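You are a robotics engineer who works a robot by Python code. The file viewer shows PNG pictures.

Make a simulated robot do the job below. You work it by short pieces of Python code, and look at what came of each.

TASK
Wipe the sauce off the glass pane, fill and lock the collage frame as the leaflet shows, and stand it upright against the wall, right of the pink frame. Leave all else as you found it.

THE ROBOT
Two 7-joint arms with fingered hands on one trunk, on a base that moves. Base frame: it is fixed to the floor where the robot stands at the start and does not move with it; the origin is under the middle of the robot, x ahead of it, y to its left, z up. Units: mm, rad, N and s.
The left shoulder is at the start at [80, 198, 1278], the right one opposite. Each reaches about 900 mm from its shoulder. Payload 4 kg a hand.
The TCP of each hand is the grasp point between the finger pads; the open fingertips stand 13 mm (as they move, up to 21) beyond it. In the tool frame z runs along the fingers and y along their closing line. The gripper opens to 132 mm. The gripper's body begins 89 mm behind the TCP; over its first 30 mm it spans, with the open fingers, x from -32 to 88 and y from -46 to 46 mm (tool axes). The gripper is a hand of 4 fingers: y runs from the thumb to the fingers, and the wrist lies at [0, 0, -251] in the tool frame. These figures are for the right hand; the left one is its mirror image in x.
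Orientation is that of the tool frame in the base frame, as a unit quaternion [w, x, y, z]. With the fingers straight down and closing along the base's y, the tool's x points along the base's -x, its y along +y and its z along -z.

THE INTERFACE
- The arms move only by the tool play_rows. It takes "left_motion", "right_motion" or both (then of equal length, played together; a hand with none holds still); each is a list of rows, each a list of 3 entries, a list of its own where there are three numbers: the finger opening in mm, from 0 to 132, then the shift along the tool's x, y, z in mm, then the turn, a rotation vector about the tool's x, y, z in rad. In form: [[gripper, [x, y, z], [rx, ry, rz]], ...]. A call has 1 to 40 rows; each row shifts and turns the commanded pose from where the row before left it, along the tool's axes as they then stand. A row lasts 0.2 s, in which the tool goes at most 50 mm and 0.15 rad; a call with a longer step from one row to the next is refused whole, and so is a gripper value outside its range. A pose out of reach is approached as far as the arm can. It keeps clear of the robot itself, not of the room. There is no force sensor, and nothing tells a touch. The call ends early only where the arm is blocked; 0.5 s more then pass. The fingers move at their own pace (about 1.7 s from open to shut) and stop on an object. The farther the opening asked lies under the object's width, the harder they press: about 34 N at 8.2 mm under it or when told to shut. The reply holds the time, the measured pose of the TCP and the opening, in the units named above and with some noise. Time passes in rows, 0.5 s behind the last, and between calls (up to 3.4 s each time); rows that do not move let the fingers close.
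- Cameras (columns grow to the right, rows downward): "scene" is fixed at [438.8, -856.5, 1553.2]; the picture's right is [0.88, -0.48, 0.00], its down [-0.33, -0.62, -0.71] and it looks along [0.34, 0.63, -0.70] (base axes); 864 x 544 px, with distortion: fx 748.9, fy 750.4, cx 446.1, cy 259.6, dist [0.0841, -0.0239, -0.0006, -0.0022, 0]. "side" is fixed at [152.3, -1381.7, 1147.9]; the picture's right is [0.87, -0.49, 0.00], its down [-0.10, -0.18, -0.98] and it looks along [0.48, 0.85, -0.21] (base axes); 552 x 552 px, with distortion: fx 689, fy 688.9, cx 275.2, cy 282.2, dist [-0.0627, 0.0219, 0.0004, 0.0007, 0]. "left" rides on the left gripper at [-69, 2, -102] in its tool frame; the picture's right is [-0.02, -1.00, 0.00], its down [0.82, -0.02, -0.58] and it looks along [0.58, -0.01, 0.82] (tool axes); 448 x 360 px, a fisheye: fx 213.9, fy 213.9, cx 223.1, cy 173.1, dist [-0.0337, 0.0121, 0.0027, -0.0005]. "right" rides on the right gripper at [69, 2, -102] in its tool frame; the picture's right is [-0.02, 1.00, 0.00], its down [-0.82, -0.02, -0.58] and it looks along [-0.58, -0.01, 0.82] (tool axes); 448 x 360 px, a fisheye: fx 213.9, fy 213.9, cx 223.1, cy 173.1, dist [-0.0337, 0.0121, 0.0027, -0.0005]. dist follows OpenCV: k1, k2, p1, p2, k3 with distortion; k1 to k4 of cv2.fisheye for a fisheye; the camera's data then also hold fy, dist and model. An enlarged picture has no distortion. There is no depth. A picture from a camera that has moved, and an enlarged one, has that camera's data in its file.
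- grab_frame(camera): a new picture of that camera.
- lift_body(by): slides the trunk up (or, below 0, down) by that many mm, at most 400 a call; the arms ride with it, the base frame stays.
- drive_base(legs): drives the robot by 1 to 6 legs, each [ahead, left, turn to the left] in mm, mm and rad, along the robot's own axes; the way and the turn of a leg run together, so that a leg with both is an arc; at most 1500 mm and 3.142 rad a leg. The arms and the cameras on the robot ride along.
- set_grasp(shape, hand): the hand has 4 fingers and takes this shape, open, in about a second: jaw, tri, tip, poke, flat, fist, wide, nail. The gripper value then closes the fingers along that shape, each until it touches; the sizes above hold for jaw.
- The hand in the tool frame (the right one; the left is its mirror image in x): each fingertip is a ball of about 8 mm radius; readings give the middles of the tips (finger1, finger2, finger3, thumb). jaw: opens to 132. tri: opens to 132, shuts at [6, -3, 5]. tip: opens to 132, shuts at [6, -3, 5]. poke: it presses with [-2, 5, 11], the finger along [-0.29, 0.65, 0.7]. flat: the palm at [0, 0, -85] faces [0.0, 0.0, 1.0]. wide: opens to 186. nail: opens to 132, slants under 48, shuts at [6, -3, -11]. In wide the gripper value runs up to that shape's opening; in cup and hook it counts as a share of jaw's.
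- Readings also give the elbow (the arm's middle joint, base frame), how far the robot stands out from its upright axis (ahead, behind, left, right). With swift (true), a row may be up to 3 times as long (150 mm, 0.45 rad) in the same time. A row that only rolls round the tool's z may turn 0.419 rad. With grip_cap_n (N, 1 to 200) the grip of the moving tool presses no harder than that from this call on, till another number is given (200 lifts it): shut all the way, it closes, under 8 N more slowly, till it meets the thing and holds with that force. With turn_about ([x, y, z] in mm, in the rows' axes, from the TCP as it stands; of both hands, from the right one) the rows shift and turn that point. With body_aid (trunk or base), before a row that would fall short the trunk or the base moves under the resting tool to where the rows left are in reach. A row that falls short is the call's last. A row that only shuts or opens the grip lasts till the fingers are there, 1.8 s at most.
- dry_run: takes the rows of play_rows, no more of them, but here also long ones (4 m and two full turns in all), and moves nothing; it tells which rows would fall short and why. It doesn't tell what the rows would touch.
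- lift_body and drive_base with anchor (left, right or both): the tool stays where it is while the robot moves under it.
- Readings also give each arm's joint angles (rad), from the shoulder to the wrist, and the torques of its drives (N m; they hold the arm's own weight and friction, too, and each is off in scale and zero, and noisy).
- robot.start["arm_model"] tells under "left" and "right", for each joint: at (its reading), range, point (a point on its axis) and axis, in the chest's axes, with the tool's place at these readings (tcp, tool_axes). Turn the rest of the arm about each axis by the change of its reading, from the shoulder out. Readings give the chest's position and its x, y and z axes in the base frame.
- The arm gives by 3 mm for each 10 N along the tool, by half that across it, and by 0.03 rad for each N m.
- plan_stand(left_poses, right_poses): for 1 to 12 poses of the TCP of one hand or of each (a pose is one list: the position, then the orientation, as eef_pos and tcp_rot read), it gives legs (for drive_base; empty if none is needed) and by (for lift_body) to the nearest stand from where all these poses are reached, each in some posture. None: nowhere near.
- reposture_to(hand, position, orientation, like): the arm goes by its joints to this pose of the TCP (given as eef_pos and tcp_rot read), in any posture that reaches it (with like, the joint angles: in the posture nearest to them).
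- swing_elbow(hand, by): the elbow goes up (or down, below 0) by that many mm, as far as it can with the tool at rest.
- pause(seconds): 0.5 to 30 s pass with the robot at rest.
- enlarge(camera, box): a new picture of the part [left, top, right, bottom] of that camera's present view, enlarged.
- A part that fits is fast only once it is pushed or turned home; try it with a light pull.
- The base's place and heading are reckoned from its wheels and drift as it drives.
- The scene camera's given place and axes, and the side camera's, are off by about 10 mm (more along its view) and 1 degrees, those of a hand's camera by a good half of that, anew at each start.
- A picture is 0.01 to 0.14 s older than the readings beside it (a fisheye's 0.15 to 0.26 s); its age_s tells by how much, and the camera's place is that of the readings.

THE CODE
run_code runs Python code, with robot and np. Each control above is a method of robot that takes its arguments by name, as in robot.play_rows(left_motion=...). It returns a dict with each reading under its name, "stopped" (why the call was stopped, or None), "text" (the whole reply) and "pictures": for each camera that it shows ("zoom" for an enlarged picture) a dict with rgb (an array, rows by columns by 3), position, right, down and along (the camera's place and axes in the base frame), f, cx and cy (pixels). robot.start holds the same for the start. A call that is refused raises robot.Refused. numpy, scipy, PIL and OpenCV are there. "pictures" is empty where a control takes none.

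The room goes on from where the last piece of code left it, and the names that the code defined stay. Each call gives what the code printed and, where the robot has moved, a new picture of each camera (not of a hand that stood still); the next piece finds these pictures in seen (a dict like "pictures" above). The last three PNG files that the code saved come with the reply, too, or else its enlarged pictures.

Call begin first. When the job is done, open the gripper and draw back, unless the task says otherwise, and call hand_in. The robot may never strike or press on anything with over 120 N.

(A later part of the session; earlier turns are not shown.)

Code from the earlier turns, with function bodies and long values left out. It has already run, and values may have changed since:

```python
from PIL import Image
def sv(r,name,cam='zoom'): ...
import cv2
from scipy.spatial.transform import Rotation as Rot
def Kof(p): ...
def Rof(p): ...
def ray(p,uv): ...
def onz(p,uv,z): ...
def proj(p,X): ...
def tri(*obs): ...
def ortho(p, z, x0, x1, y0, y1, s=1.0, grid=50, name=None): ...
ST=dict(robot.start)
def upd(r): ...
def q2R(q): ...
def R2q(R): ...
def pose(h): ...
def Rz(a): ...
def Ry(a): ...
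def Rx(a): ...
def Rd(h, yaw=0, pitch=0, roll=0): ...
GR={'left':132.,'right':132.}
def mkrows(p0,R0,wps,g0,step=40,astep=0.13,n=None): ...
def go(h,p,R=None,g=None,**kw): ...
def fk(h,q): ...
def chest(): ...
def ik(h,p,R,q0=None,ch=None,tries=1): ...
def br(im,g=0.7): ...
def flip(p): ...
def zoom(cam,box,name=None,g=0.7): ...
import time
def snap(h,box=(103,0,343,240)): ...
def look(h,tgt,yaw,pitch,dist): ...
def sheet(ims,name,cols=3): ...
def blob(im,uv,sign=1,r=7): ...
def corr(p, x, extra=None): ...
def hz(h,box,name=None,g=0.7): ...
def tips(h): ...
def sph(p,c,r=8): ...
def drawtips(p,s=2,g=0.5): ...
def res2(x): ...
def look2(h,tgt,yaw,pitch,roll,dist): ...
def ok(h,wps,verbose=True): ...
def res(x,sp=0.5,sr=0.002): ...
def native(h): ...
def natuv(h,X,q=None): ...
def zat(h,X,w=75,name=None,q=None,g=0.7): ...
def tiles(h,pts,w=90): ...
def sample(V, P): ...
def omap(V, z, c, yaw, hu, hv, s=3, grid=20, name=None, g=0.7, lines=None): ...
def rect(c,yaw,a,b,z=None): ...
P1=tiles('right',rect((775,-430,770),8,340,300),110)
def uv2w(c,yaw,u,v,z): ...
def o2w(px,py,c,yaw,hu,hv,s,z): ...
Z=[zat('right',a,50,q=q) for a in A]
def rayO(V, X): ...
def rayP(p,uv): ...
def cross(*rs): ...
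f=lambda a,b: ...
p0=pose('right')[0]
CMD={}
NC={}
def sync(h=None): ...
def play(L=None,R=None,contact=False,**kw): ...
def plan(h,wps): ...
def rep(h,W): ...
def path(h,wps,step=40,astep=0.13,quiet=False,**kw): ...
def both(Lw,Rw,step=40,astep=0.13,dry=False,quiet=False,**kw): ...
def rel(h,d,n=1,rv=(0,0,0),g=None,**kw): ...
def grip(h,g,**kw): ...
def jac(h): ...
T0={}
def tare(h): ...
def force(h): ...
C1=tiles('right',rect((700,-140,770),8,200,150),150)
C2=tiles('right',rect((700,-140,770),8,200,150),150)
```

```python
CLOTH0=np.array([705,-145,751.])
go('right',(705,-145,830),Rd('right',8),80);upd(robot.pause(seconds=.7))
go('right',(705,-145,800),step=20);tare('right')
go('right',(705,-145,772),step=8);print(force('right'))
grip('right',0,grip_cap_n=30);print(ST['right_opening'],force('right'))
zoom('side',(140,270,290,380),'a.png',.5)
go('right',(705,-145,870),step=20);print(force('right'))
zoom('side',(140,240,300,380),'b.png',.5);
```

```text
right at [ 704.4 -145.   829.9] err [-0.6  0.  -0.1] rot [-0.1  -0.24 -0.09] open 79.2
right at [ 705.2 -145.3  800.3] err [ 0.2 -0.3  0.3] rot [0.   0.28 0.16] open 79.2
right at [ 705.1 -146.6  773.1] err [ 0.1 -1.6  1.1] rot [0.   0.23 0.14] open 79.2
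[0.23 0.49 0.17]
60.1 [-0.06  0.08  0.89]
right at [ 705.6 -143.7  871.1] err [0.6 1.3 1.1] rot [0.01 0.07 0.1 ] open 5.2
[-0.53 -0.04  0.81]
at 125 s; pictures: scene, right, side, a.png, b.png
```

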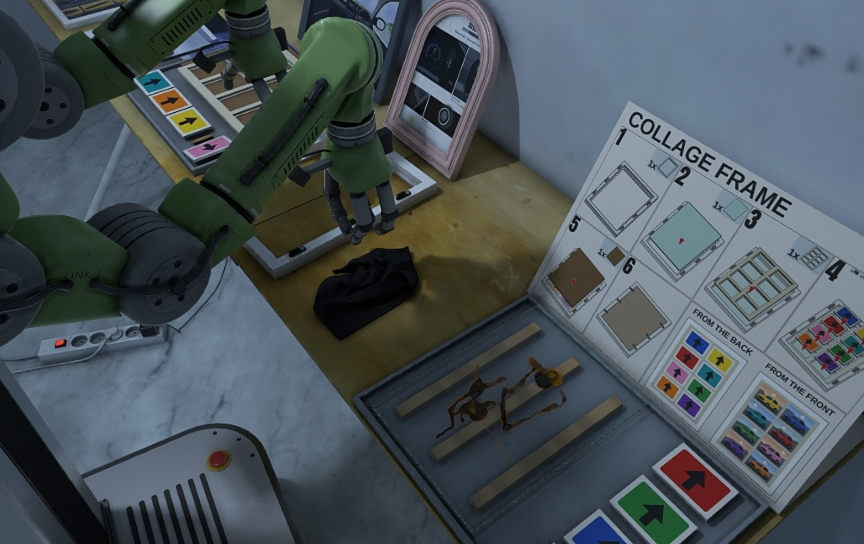

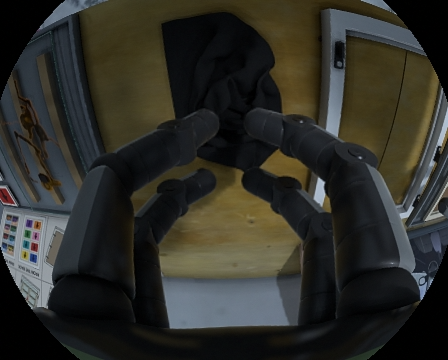

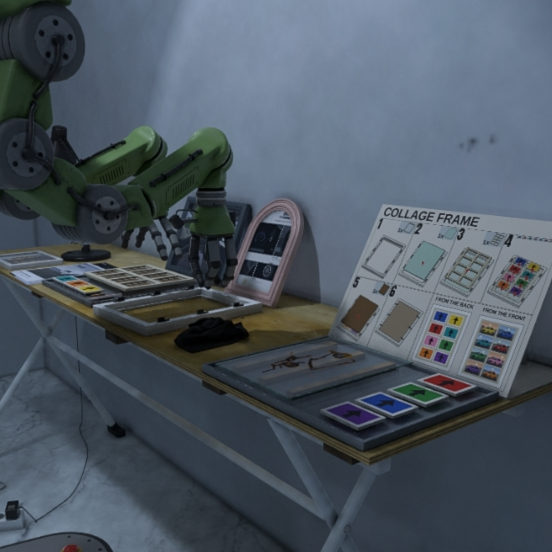

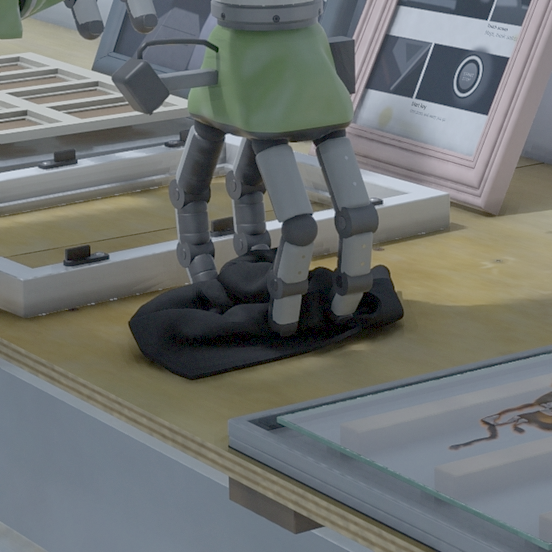

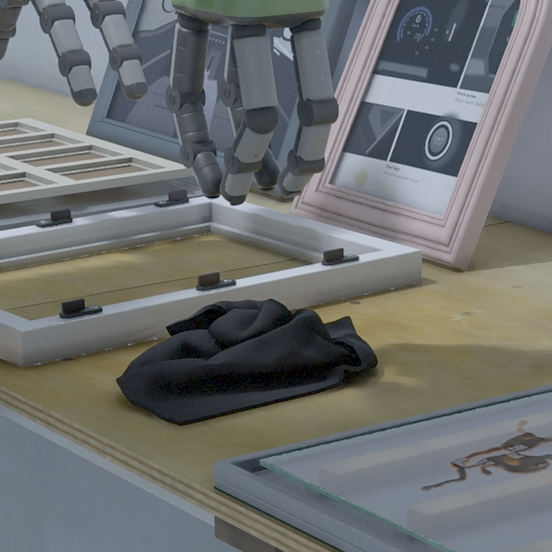

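```python
def gripw(h,g,mx=12,**kw):
    last=None;log=[]
    for i in range(mx):
        r=grip(h,g,**kw);o=ST[h+'_opening'];log.append(o)
        if last is not None and abs(o-last)<0.25: break
        last=o
    print(h,'grip',log,'t',ST['time_s'])
gripw('right',80)
go('right',(705,-143,800),step=20);tare('right')
go('right',(705,-143,772),step=8);print(force('right'))
gripw('right',0,grip_cap_n=200);print(force('right'))
zoom('side',(140,270,290,380),'a.png',.5)
go('right',(705,-145,850),step=15);print(force('right'))
zoom('side',(140,240,300,380),'b.png',.5);
```

```text
right grip [79.6, 79.9, 79.9] t 126.5
right at [ 704.2 -142.8  800.7] err [-0.8  0.2  0.7] rot [-0.    0.14  0.06] open 79.9
right at [ 704.8 -141.7  772.1] err [-0.2  1.3  0.1] rot [-0.    0.13  0.05] open 79.9
[ 0.38  0.16 -0.16]
right grip [46.7, 21.5, 1.1, 1.8, 1.7] t 132.7
[-0.17 -0.15  0.73]
right at [ 705.6 -146.6  849.7] err [ 0.6 -1.6 -0.3] rot [ 0.12 -0.05  0.03] open 1.7
[-1.71 -1.03  2.31]
at 135 s; pictures: scene, right, side, a.png, b.png
```

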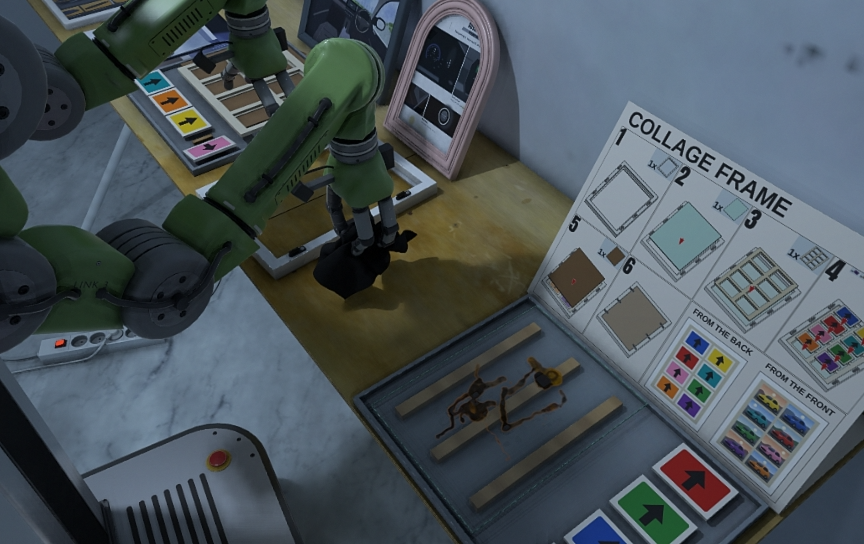

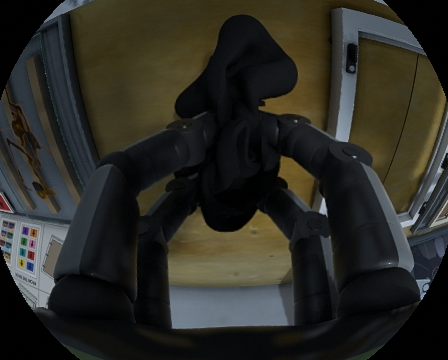

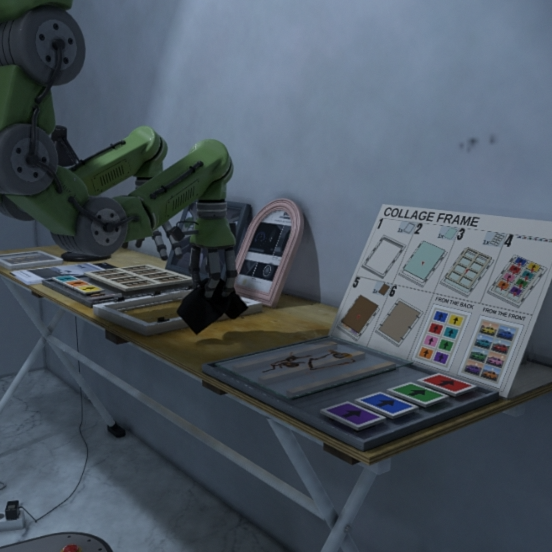

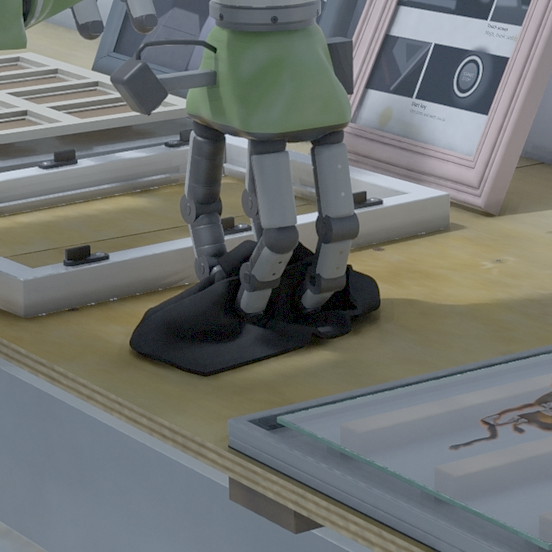

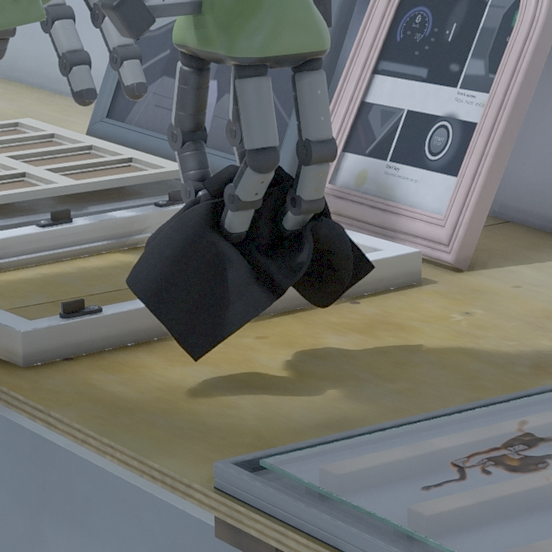

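```python
def PW(u,v,z): return uv2w((775,-430),8,u,v,z)
path('right',[((710,-150,885),),(PW(-20,20,885),),(PW(-20,20,830),)],step=30)
go('right',PW(-20,20,810),step=10);tare('right')
for z in np.arange(804,782,-2.):
    go('right',PW(-20,20,z),contact=True,quiet=True);F=force('right');print(z,pose('right')[0],F,ST['right_opening'])
    if F[2]>5: break
zoom('side',(190,280,410,440),'a.png',.6);
```

```text
right at [ 751.5 -412.5  831. ] err [-0.91  0.48  1.  ] rot [-0.02  0.06  0.02] open 2.2
right at [ 751.5 -412.5  811.5] err [-0.91  0.48  1.5 ] rot [0.1  0.06 0.02] open 2.2
804.0 [ 751.5 -413.8  803.6] [-0.36 -0.23  0.76] 2.2
802.0 [ 752.8 -412.7  803.7] [-0.99 -0.22  1.21] 2.2
800.0 [ 751.5 -413.8  801.4] [-0.09 -0.05  0.39] 2.2
798.0 [ 752.5 -413.4  798.4] [-0.1  -0.11  0.32] 2.2
796.0 [ 752.  -412.7  797. ] [-0.86 -0.05  1.5 ] 2.2
794.0 [ 753.7 -412.8  795.1] [-0.9  -0.07  1.92] 2.2
792.0 [ 752.2 -412.6  792.6] [-0.84 -0.09  2.58] 2.2
790.0 [ 751.4 -414.   791.9] [-0.25  0.01  1.95] 2.2
788.0 [ 753.9 -412.2  789.9] [-0.48 -0.17  3.97] 2.2
786.0 [ 751.3 -412.1  787.3] [-0.91 -0.44  6.01] 2.2
at 148 s; pictures: scene, right, side, a.png
```

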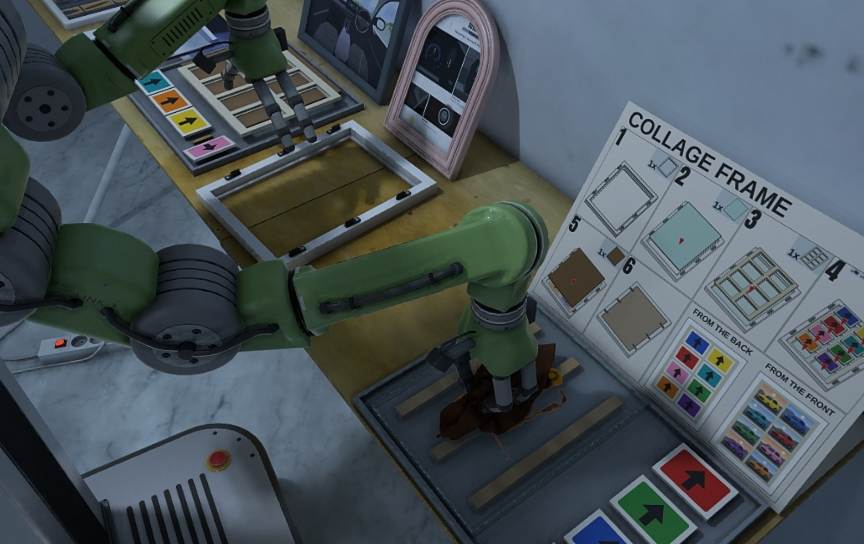

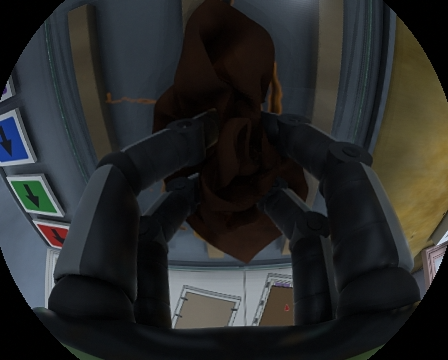

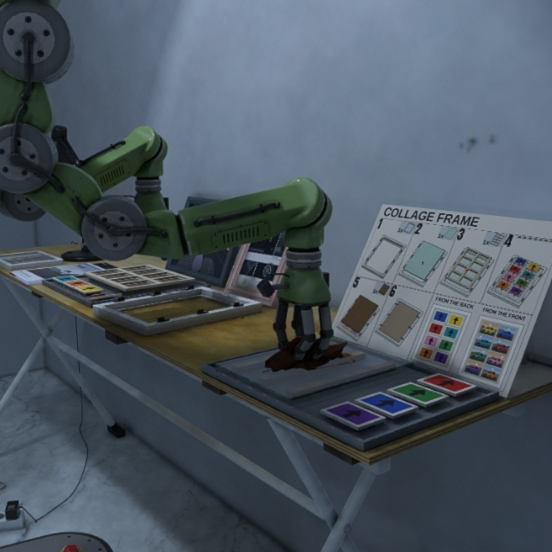

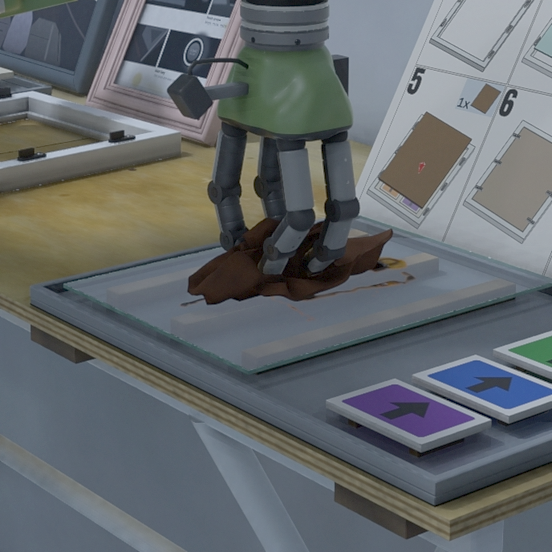

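```python
ZW=787.
for u,v in((-20,-25),(-60,-25),(-60,30)):
    go('right',PW(u,v,ZW),step=12,contact=True,quiet=True);print(pose('right')[0],force('right'),ST['right_opening'])
sp=zoom('scene',[340,290,700,544],'a.png',1)
q=native('right');omap(q,773,(775,-430),8,180,170,2,name='b.png',g=.6);
```

```text
[ 758.4 -456.8  788.2] [-0.59  0.44  3.07] 2.2
[ 718.5 -461.8  788.5] [ 0.43 -0.3   3.86] 2.2
[ 711.9 -408.6  788.3] [ 0.8  -0.49  4.25] 2.2
at 152 s; pictures: scene, right, side, a.png, b.png
```

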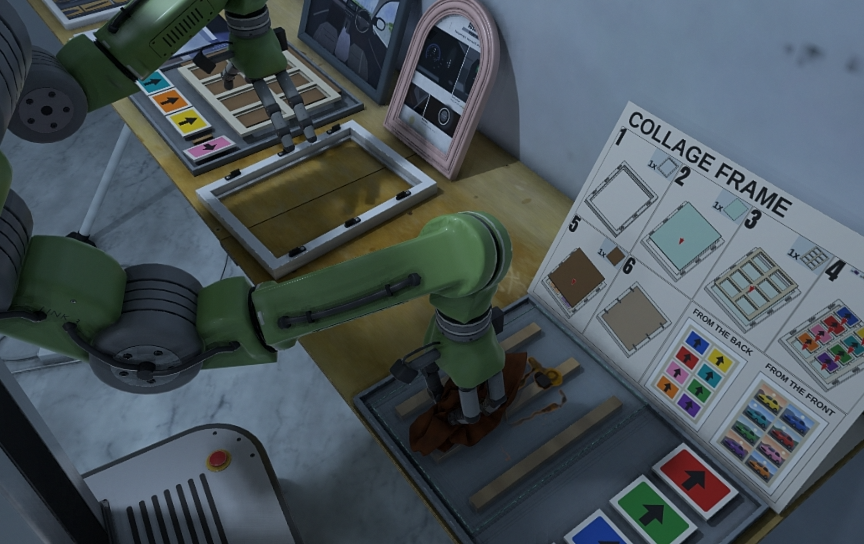

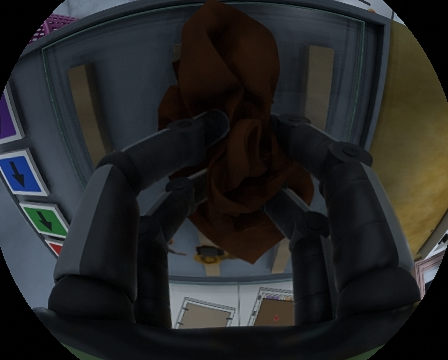

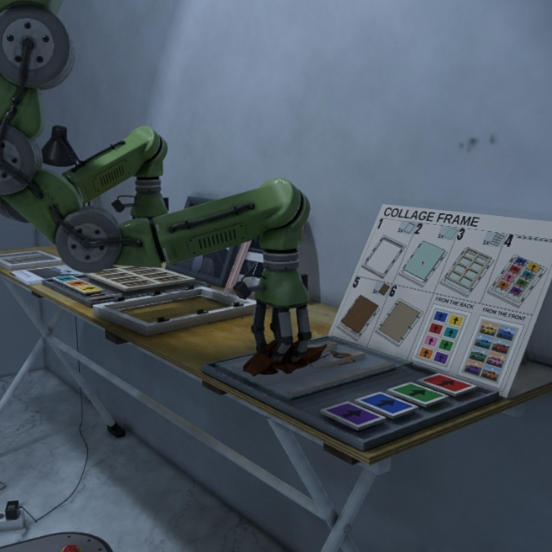

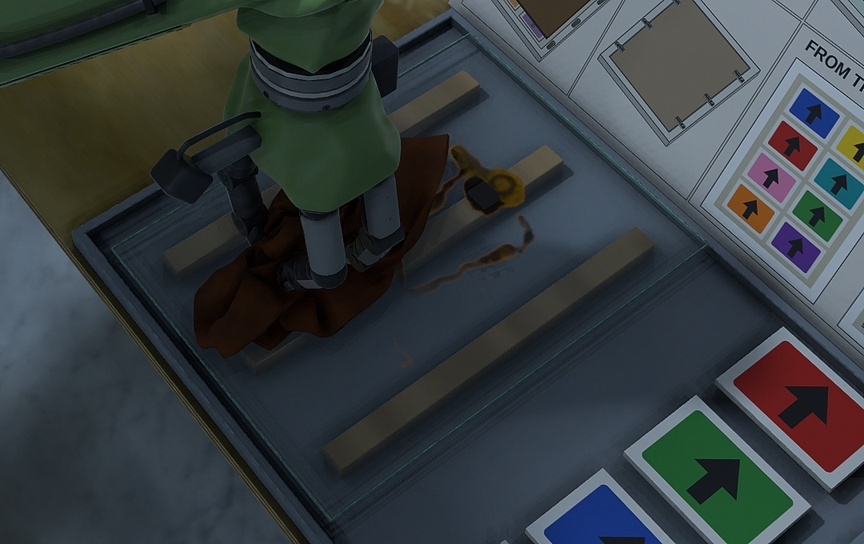

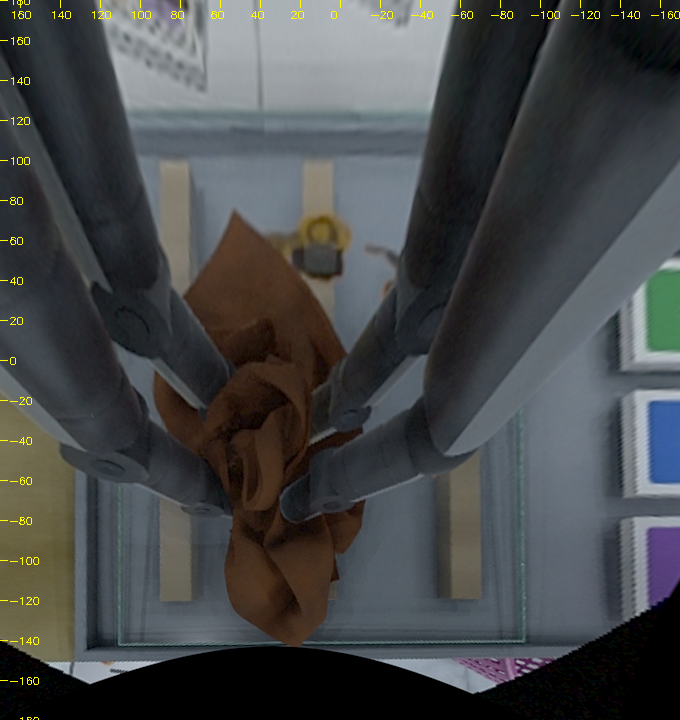

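```python
go('right',PW(-30,5,840),step=15,contact=True)
go('right',PW(-10,0,840),Rd('right',98))
go('right',PW(-10,0,800),step=12);tare('right')
go('right',PW(-10,0,ZW),step=4,contact=True);print(force('right'))
for u,v in((30,0),(60,0),(60,35),(40,35),(40,-35)):
    go('right',PW(u,v,ZW),step=12,contact=True,quiet=True);print(pose('right')[0],force('right'),ST['right_opening'])
sp=zoom('scene',[340,290,700,544],'a.png',.8)
zoom('side',(190,280,410,440),'b.png',.6);
```

```text
right at [ 744.3 -429.2  841.1] err [-0.3   0.02  1.1 ] rot [-0.14  0.04 -0.1 ] open 2.2
right at [ 766.6 -430.6  839.9] err [ 1.5   0.79 -0.1 ] rot [-0.47 -0.2   0.03] open 1.8
right at [ 764.6 -432.3  799.3] err [-0.5  -0.91 -0.7 ] rot [-0.34 -0.09 -0.14] open 2.1
right at [ 765.1 -430.5  789.4] err [0.   0.89 2.4 ] rot [-0.38 -0.16 -0.12] open 1.8
[-0.25 -0.2   3.7 ]
[ 804.1 -426.1  788.8] [-1.37 -0.36  2.71] 1.8
[ 834.  -421.3  788.5] [-2.09 -0.41  3.26] 1.8
[ 828.8 -387.7  789.9] [-0.3  -0.56  2.99] 1.8
[ 809.6 -389.6  788.5] [-0.32  0.32  4.77] 1.8
[ 819.2 -459.9  788.4] [-0.65  0.57  2.44] 1.8
at 164 s; pictures: scene, right, side, a.png, b.png
```

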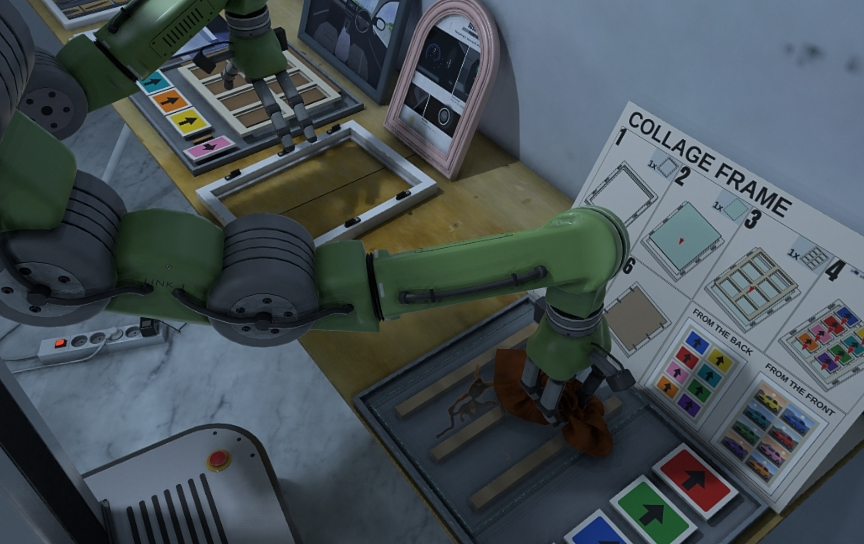

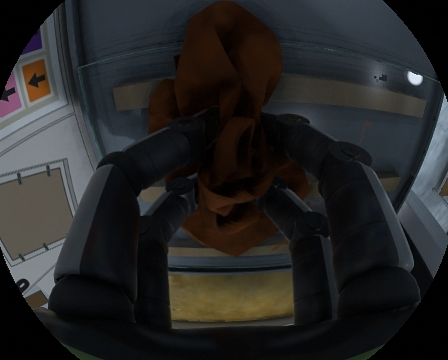

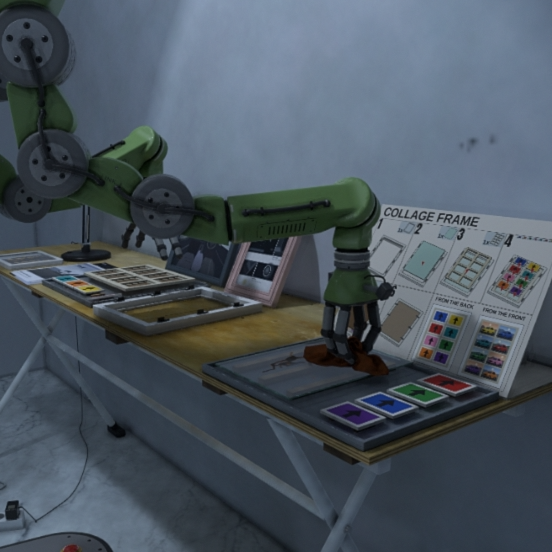

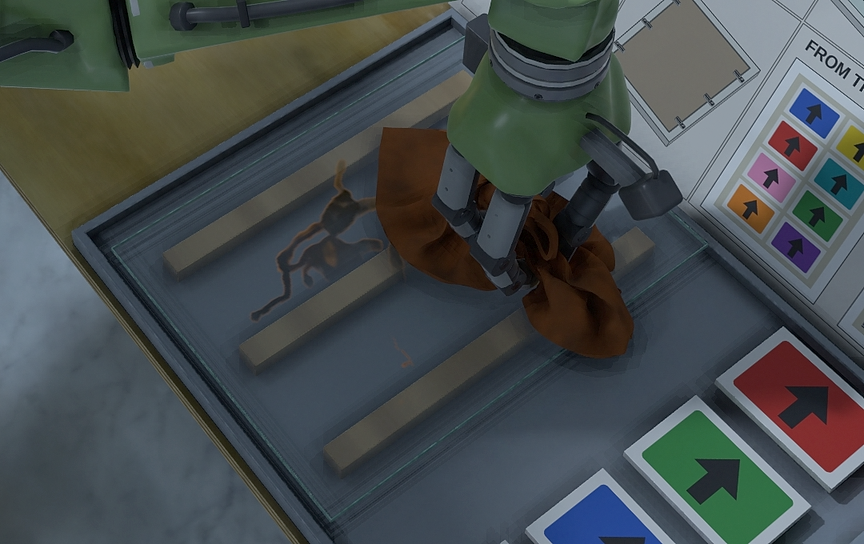

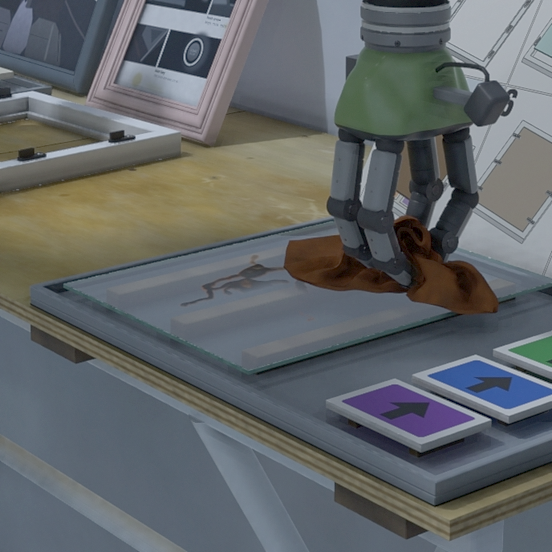

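```python
ZW=786.
t=time.time()
for i,v in enumerate(np.arange(-45,70,14.)):
    a,b=(68,-105) if i%2==0 else(-105,68)
    path('right',[(PW(a,v,ZW),),(PW(b,v,ZW),)],step=20,contact=True,quiet=True);print(v,pose('right')[0],force('right'),ST['right_opening'])
print(time.time()-t)
sp=zoom('scene',[340,290,700,544],'a.png',.8)
```

```text
-45.0 [ 678.1 -491.4  787.9] [ 1.26 -0.33  6.47] 2.3
-31.0 [ 846.7 -451.5  788.3] [-1.41 -0.29  2.77] 2.3
-17.0 [ 674.7 -461.1  787.5] [ 2.31 -0.62  7.88] 2.4
-3.0 [ 843.7 -423.6  789.1] [-1.64 -0.76  3.35] 2.4
11.0 [ 670.6 -434.1  787.8] [ 2.95 -0.47  6.46] 2.4
25.0 [ 838.3 -395.6  787.9] [-1.53 -0.47  3.01] 2.4
39.0 [ 665.7 -404.9  787.6] [ 3.57 -0.39  6.53] 2.4
53.0 [ 836.1 -366.7  787.3] [-1.61 -0.63  3.93] 2.4
67.0 [ 662.9 -377.6  787.5] [5.29 0.23 7.98] 2.4
110.21307301521301
at 186 s; pictures: scene, right, side, a.png
```

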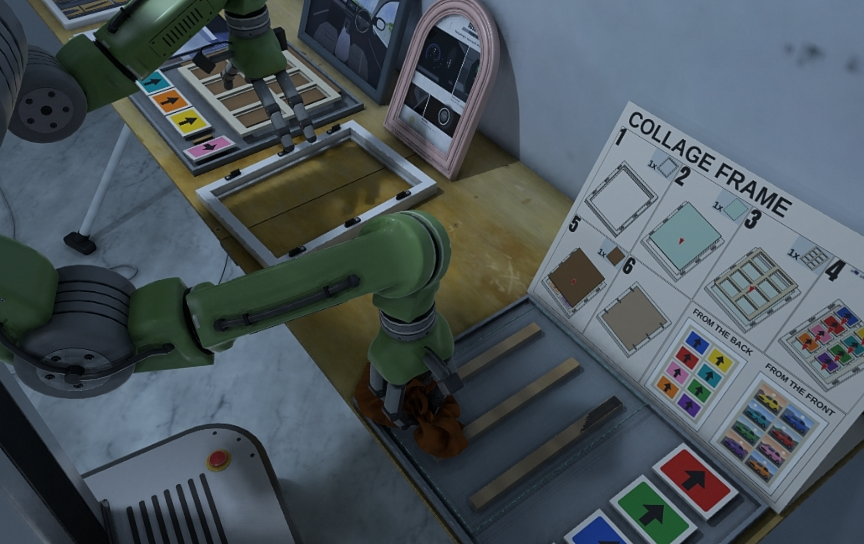

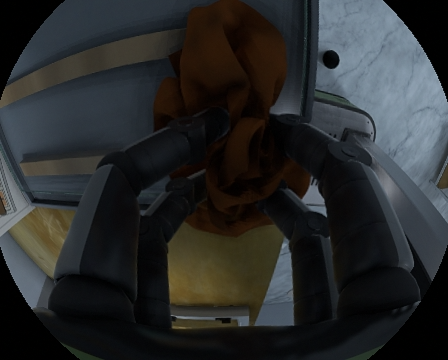

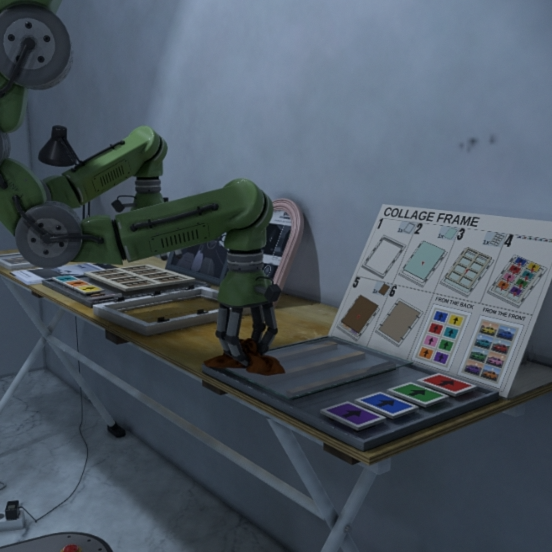

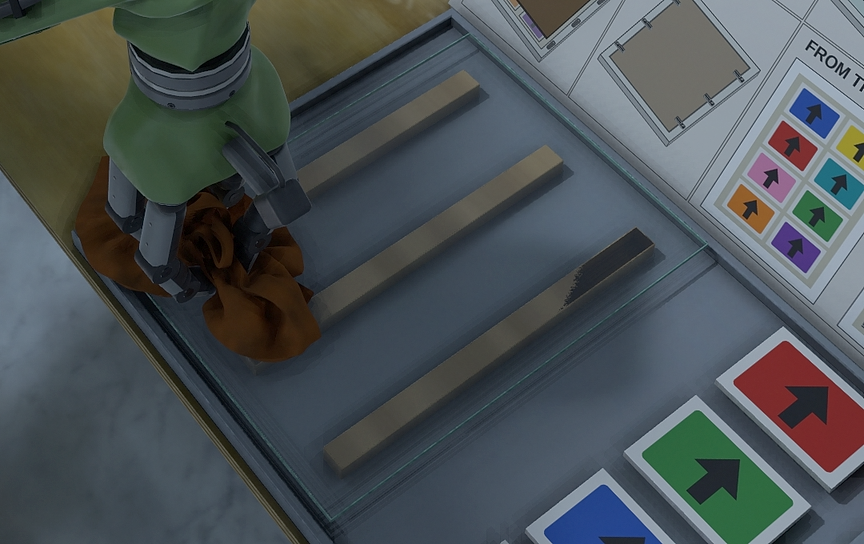

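```python
go('right',PW(-90,60,ZW),step=15,contact=True,quiet=True)
go('right',PW(-90,60,880),step=20)
go('right',(690,-200,885))
def stretch(im,lo=0.5,hi=99.5):
    a,b=np.percentile(im,[lo,hi]);return np.clip((im-a)*255./(b-a),0,255).astype(np.uint8)
a=zoom('scene',[400,330,590,470]);Image.fromarray(stretch(a['rgb'])).save('a.png')
b=zoom('scene',[350,300,660,540]);lab=cv2.cvtColor(cv2.GaussianBlur(b['rgb'],(0,0),1.5),cv2.COLOR_RGB2LAB).astype(float)
Image.fromarray(stretch(b['rgb'])).save('b.png')
Image.fromarray(np.clip((lab[...,2]-118)*16,0,255).astype(np.uint8)).save('c.png')
```

```text
right at [ 677.3 -382.7  881.2] err [-0.23  0.41  1.2 ] rot [-0.05 -0.14  0.04] open 2.4
right at [ 687.8 -199.3  885.1] err [-2.2  0.7  0.1] rot [-0.13 -0.05  0.04] open 2.4
at 192 s; pictures: scene, right, side, a.png, b.png, c.png
```

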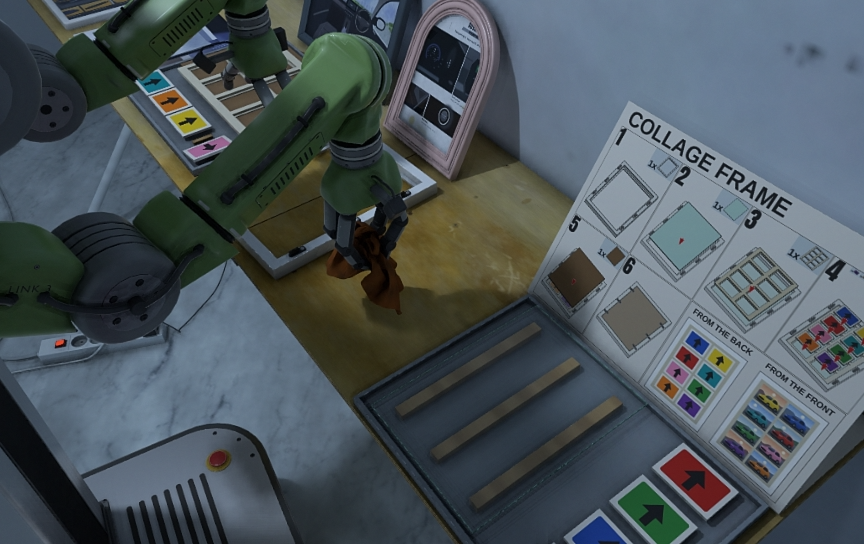

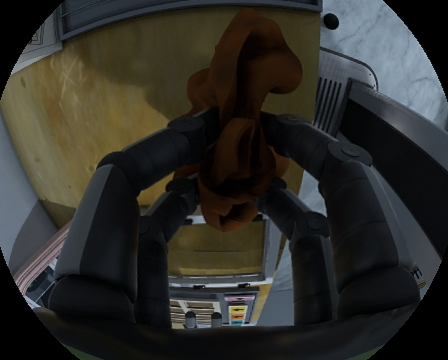

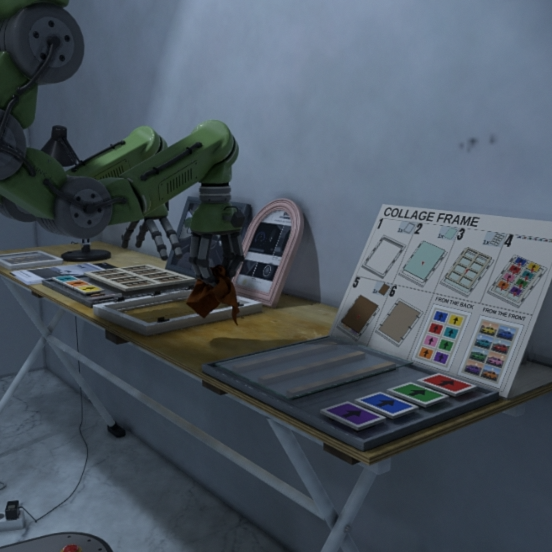

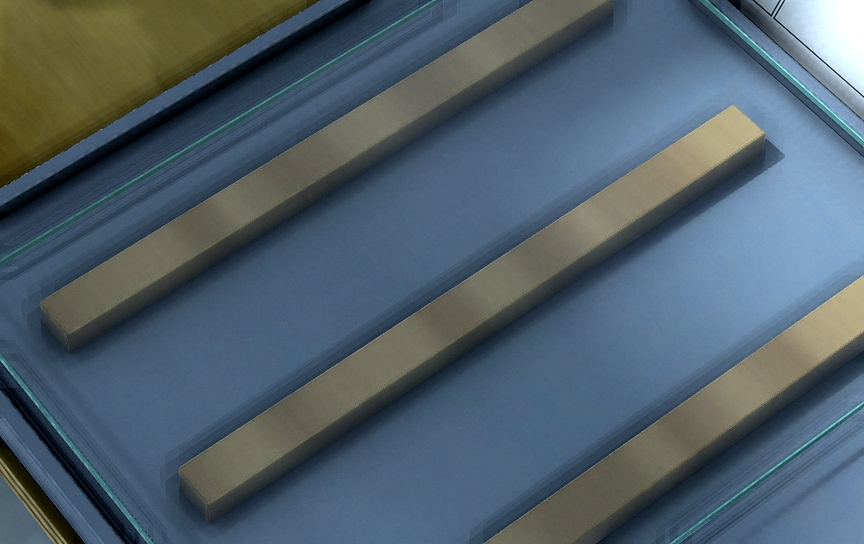

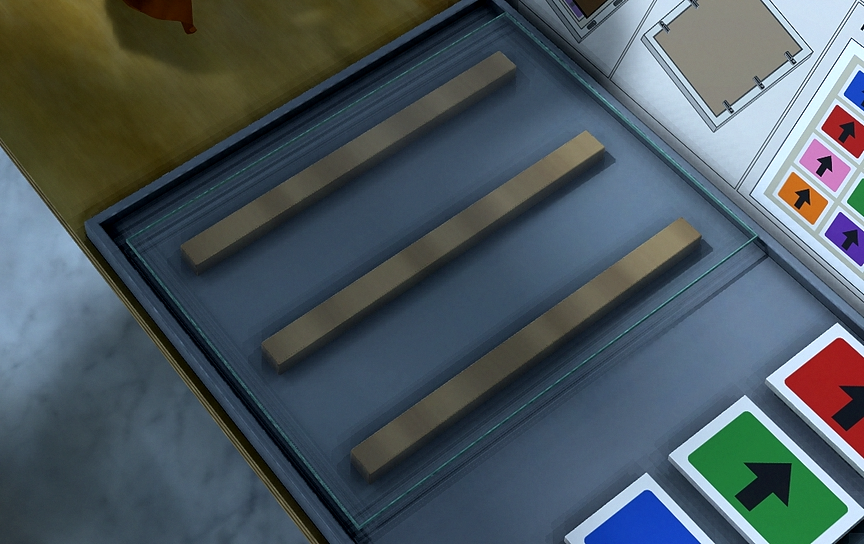

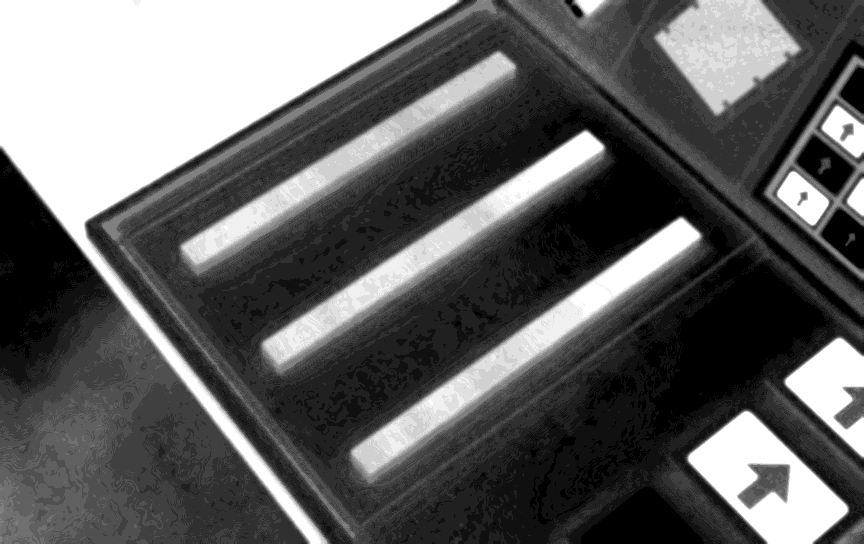

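```python
go('right',(708,-158,885),Rd('right',8))
go('right',(708,-158,820),step=15);tare('right')
go('right',(708,-158,778),step=8,contact=True);print(force('right'))
gripw('right',70)
go('right',(708,-158,850),step=15)
zoom('side',(140,240,300,380),'a.png',.5)
zoom('scene',(270,200,490,360),'b.png',.6);
```

```text
right at [ 708.7 -157.2  884.1] err [ 0.7  0.8 -0.9] rot [ 0.1   0.24 -0.2 ] open 2.4
right at [ 709.3 -158.9  820.7] err [ 1.3 -0.9  0.7] rot [-0.02  0.09  0.17] open 2.4
right at [ 709.  -158.3  778.9] err [ 1.  -0.3  0.9] rot [0.1  0.08 0.15] open 2.4
[-0.02  0.02  0.44]
right grip [70.7, 70.1, 70.0] t 200.2
right at [ 708.  -158.2  850.4] err [ 0.  -0.2  0.4] rot [0.07 0.06 0.02] open 70.0
at 202 s; pictures: scene, right, side, a.png, b.png
```

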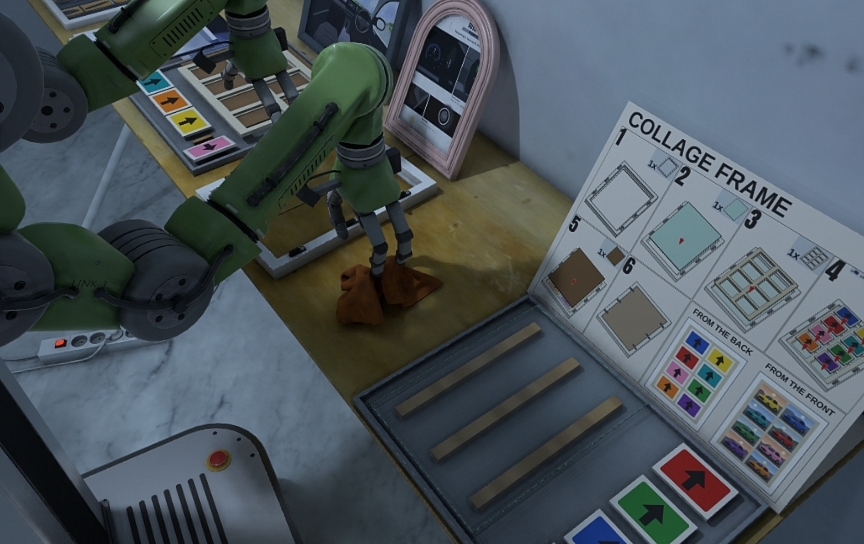

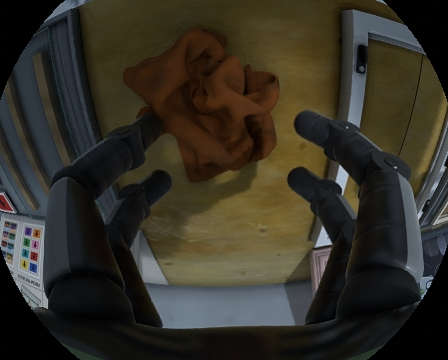

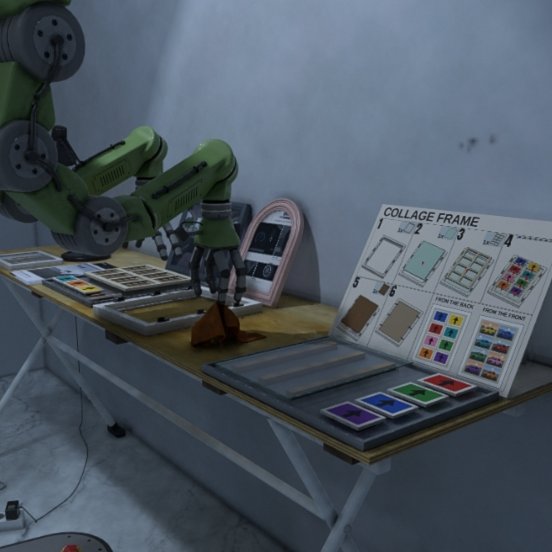

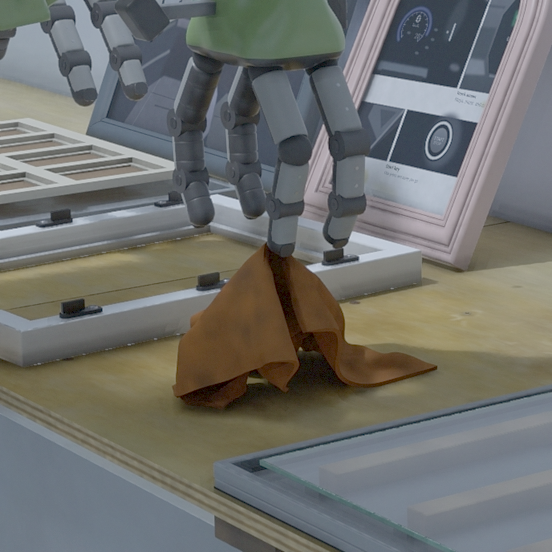

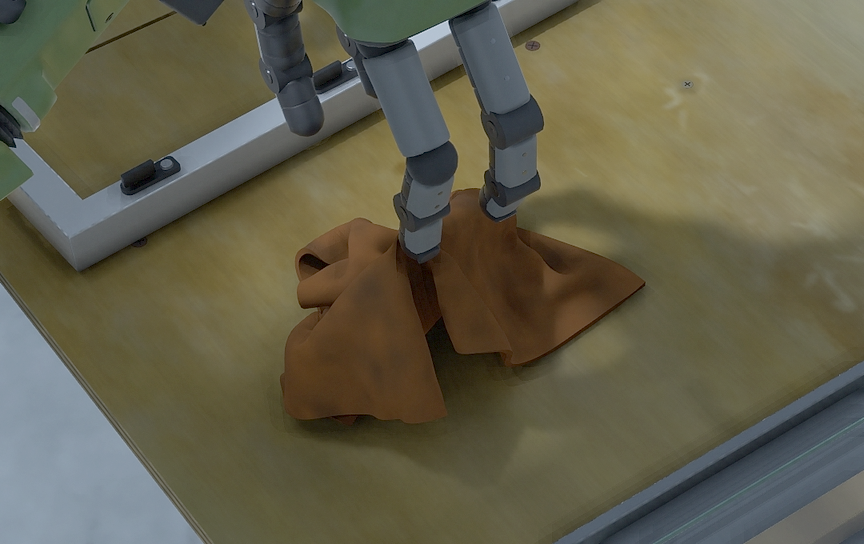

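```python
go('right',(704,-128,830),g=132,step=6);upd(robot.pause(seconds=1))
zoom('side',(140,240,300,380),'a.png',.5)
hz('right',(70,60,230,220),'b.png',.5);
```

```text
right at [ 704.  -127.2  829.7] err [ 0.   0.8 -0.3] rot [0.05 0.16 0.02] open 131.3
at 206 s; pictures: scene, right, side, a.png, b.png
```

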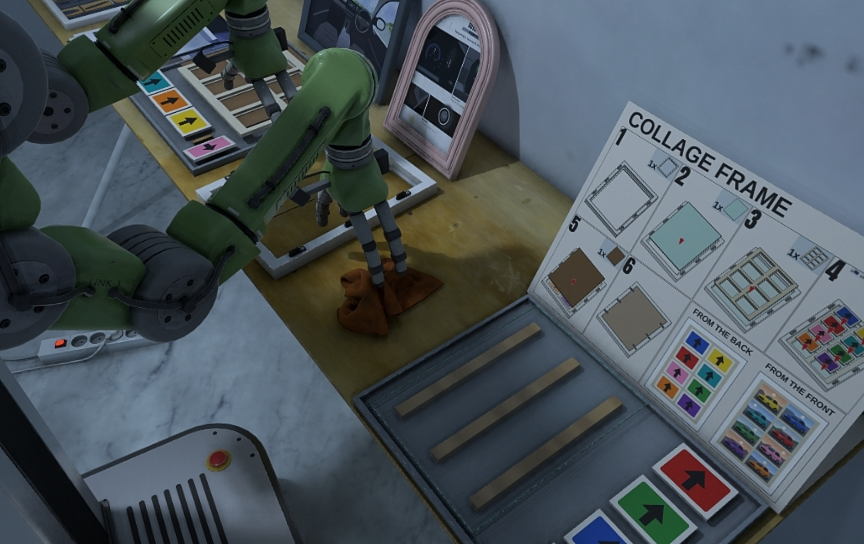

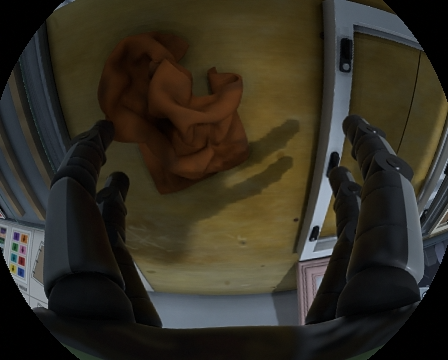

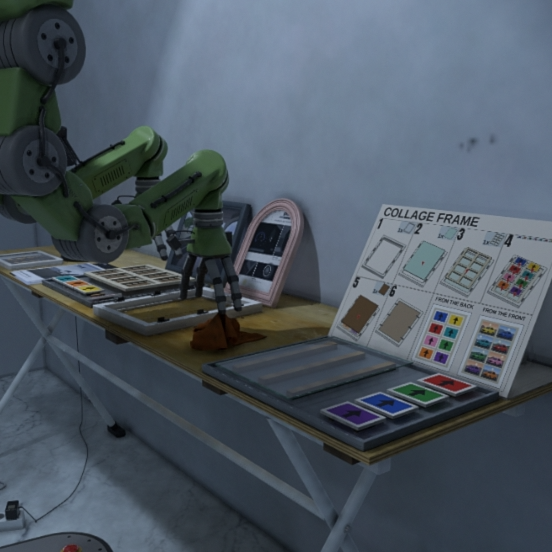

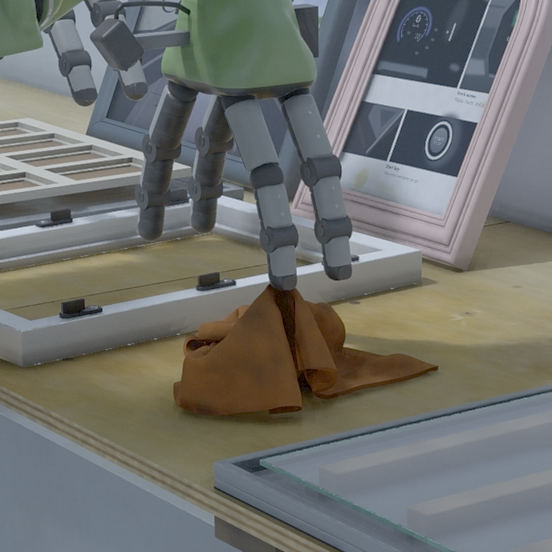

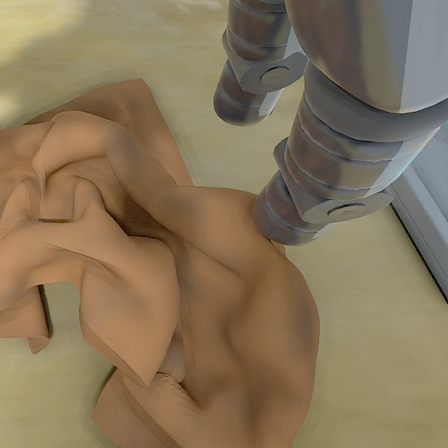

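```python
go('right',(712,-95,880),step=8);upd(robot.pause(seconds=1))
zoom('side',(140,220,300,360),'a.png',.5)
hz('right',(70,90,150,170),'b.png',.5);
```

```text
right at [712.9 -96.6 880.2] err [ 0.9 -1.6  0.2] rot [0.04 0.14 0.01] open 131.3
at 209 s; pictures: scene, right, side, a.png, b.png
```

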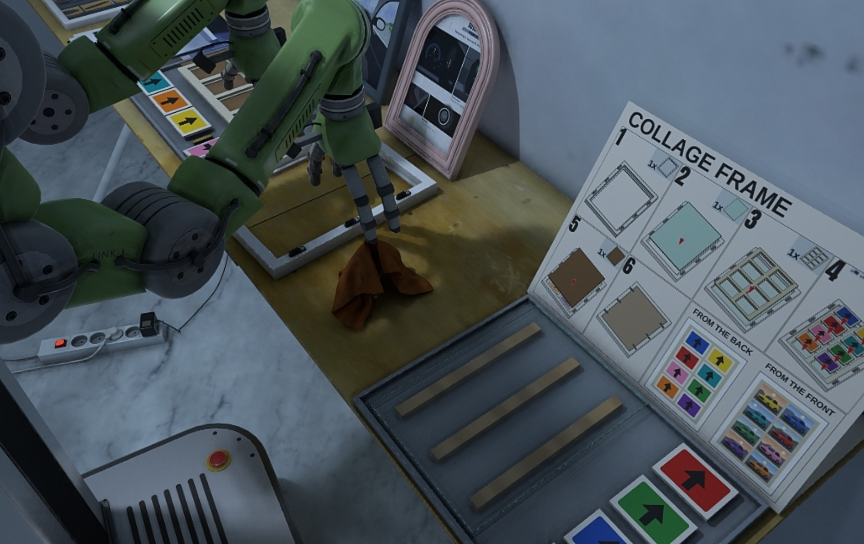

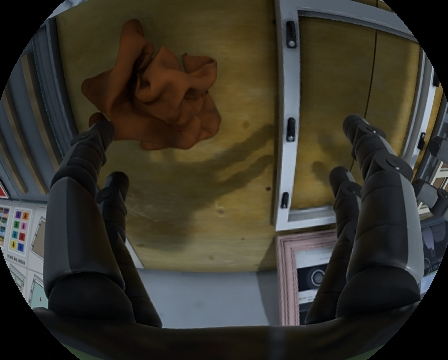

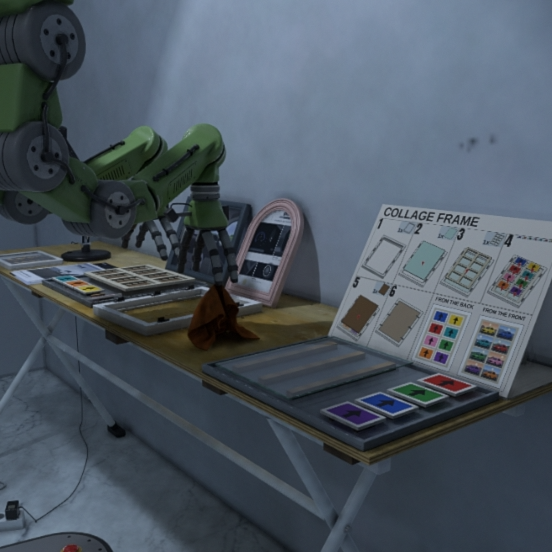

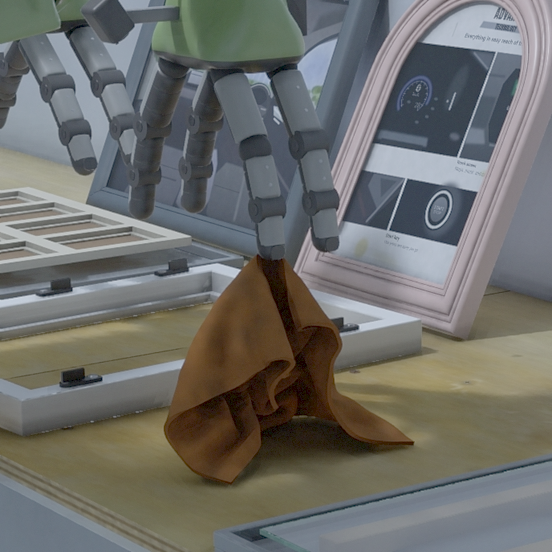

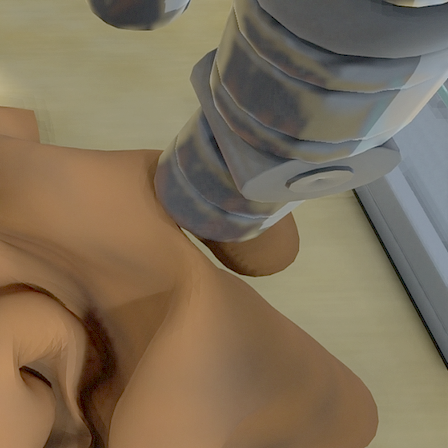

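```python
upd(robot.set_grasp(shape='jaw',hand='left'));GR['left']=132.
go('right',(712,-185,835),Rd('right',8,0,15),50,step=8)
gripw('left',0)
RL=Rd('left',8,0,-35)
print(ok('left',[((700,-40,850),RL),((698,-135,775),)]))
go('left',(700,-40,850),RL)
go('left',(698,-100,805),step=15)
zoom('side',(140,220,300,360),'a.png',.5)
hz('left',(130,40,310,220),'b.png',.5);
```

```text
right at [ 712.3 -186.1  834.7] err [ 0.3 -1.1 -0.3] rot [-0.13 -0.03  0.1 ] open 49.0
left grip [0.0, 0.0] t 218.3
True
left at [700.3 -39.7 851.5] err [0.3 0.3 1.5] rot [0.23 0.14 0.02] open 0.0
left at [ 700.8 -100.2  805.2] err [ 2.8 -0.2  0.2] rot [0.17 0.1  0.01] open 0.0
at 221 s; pictures: scene, right, left, side, a.png, b.png
```

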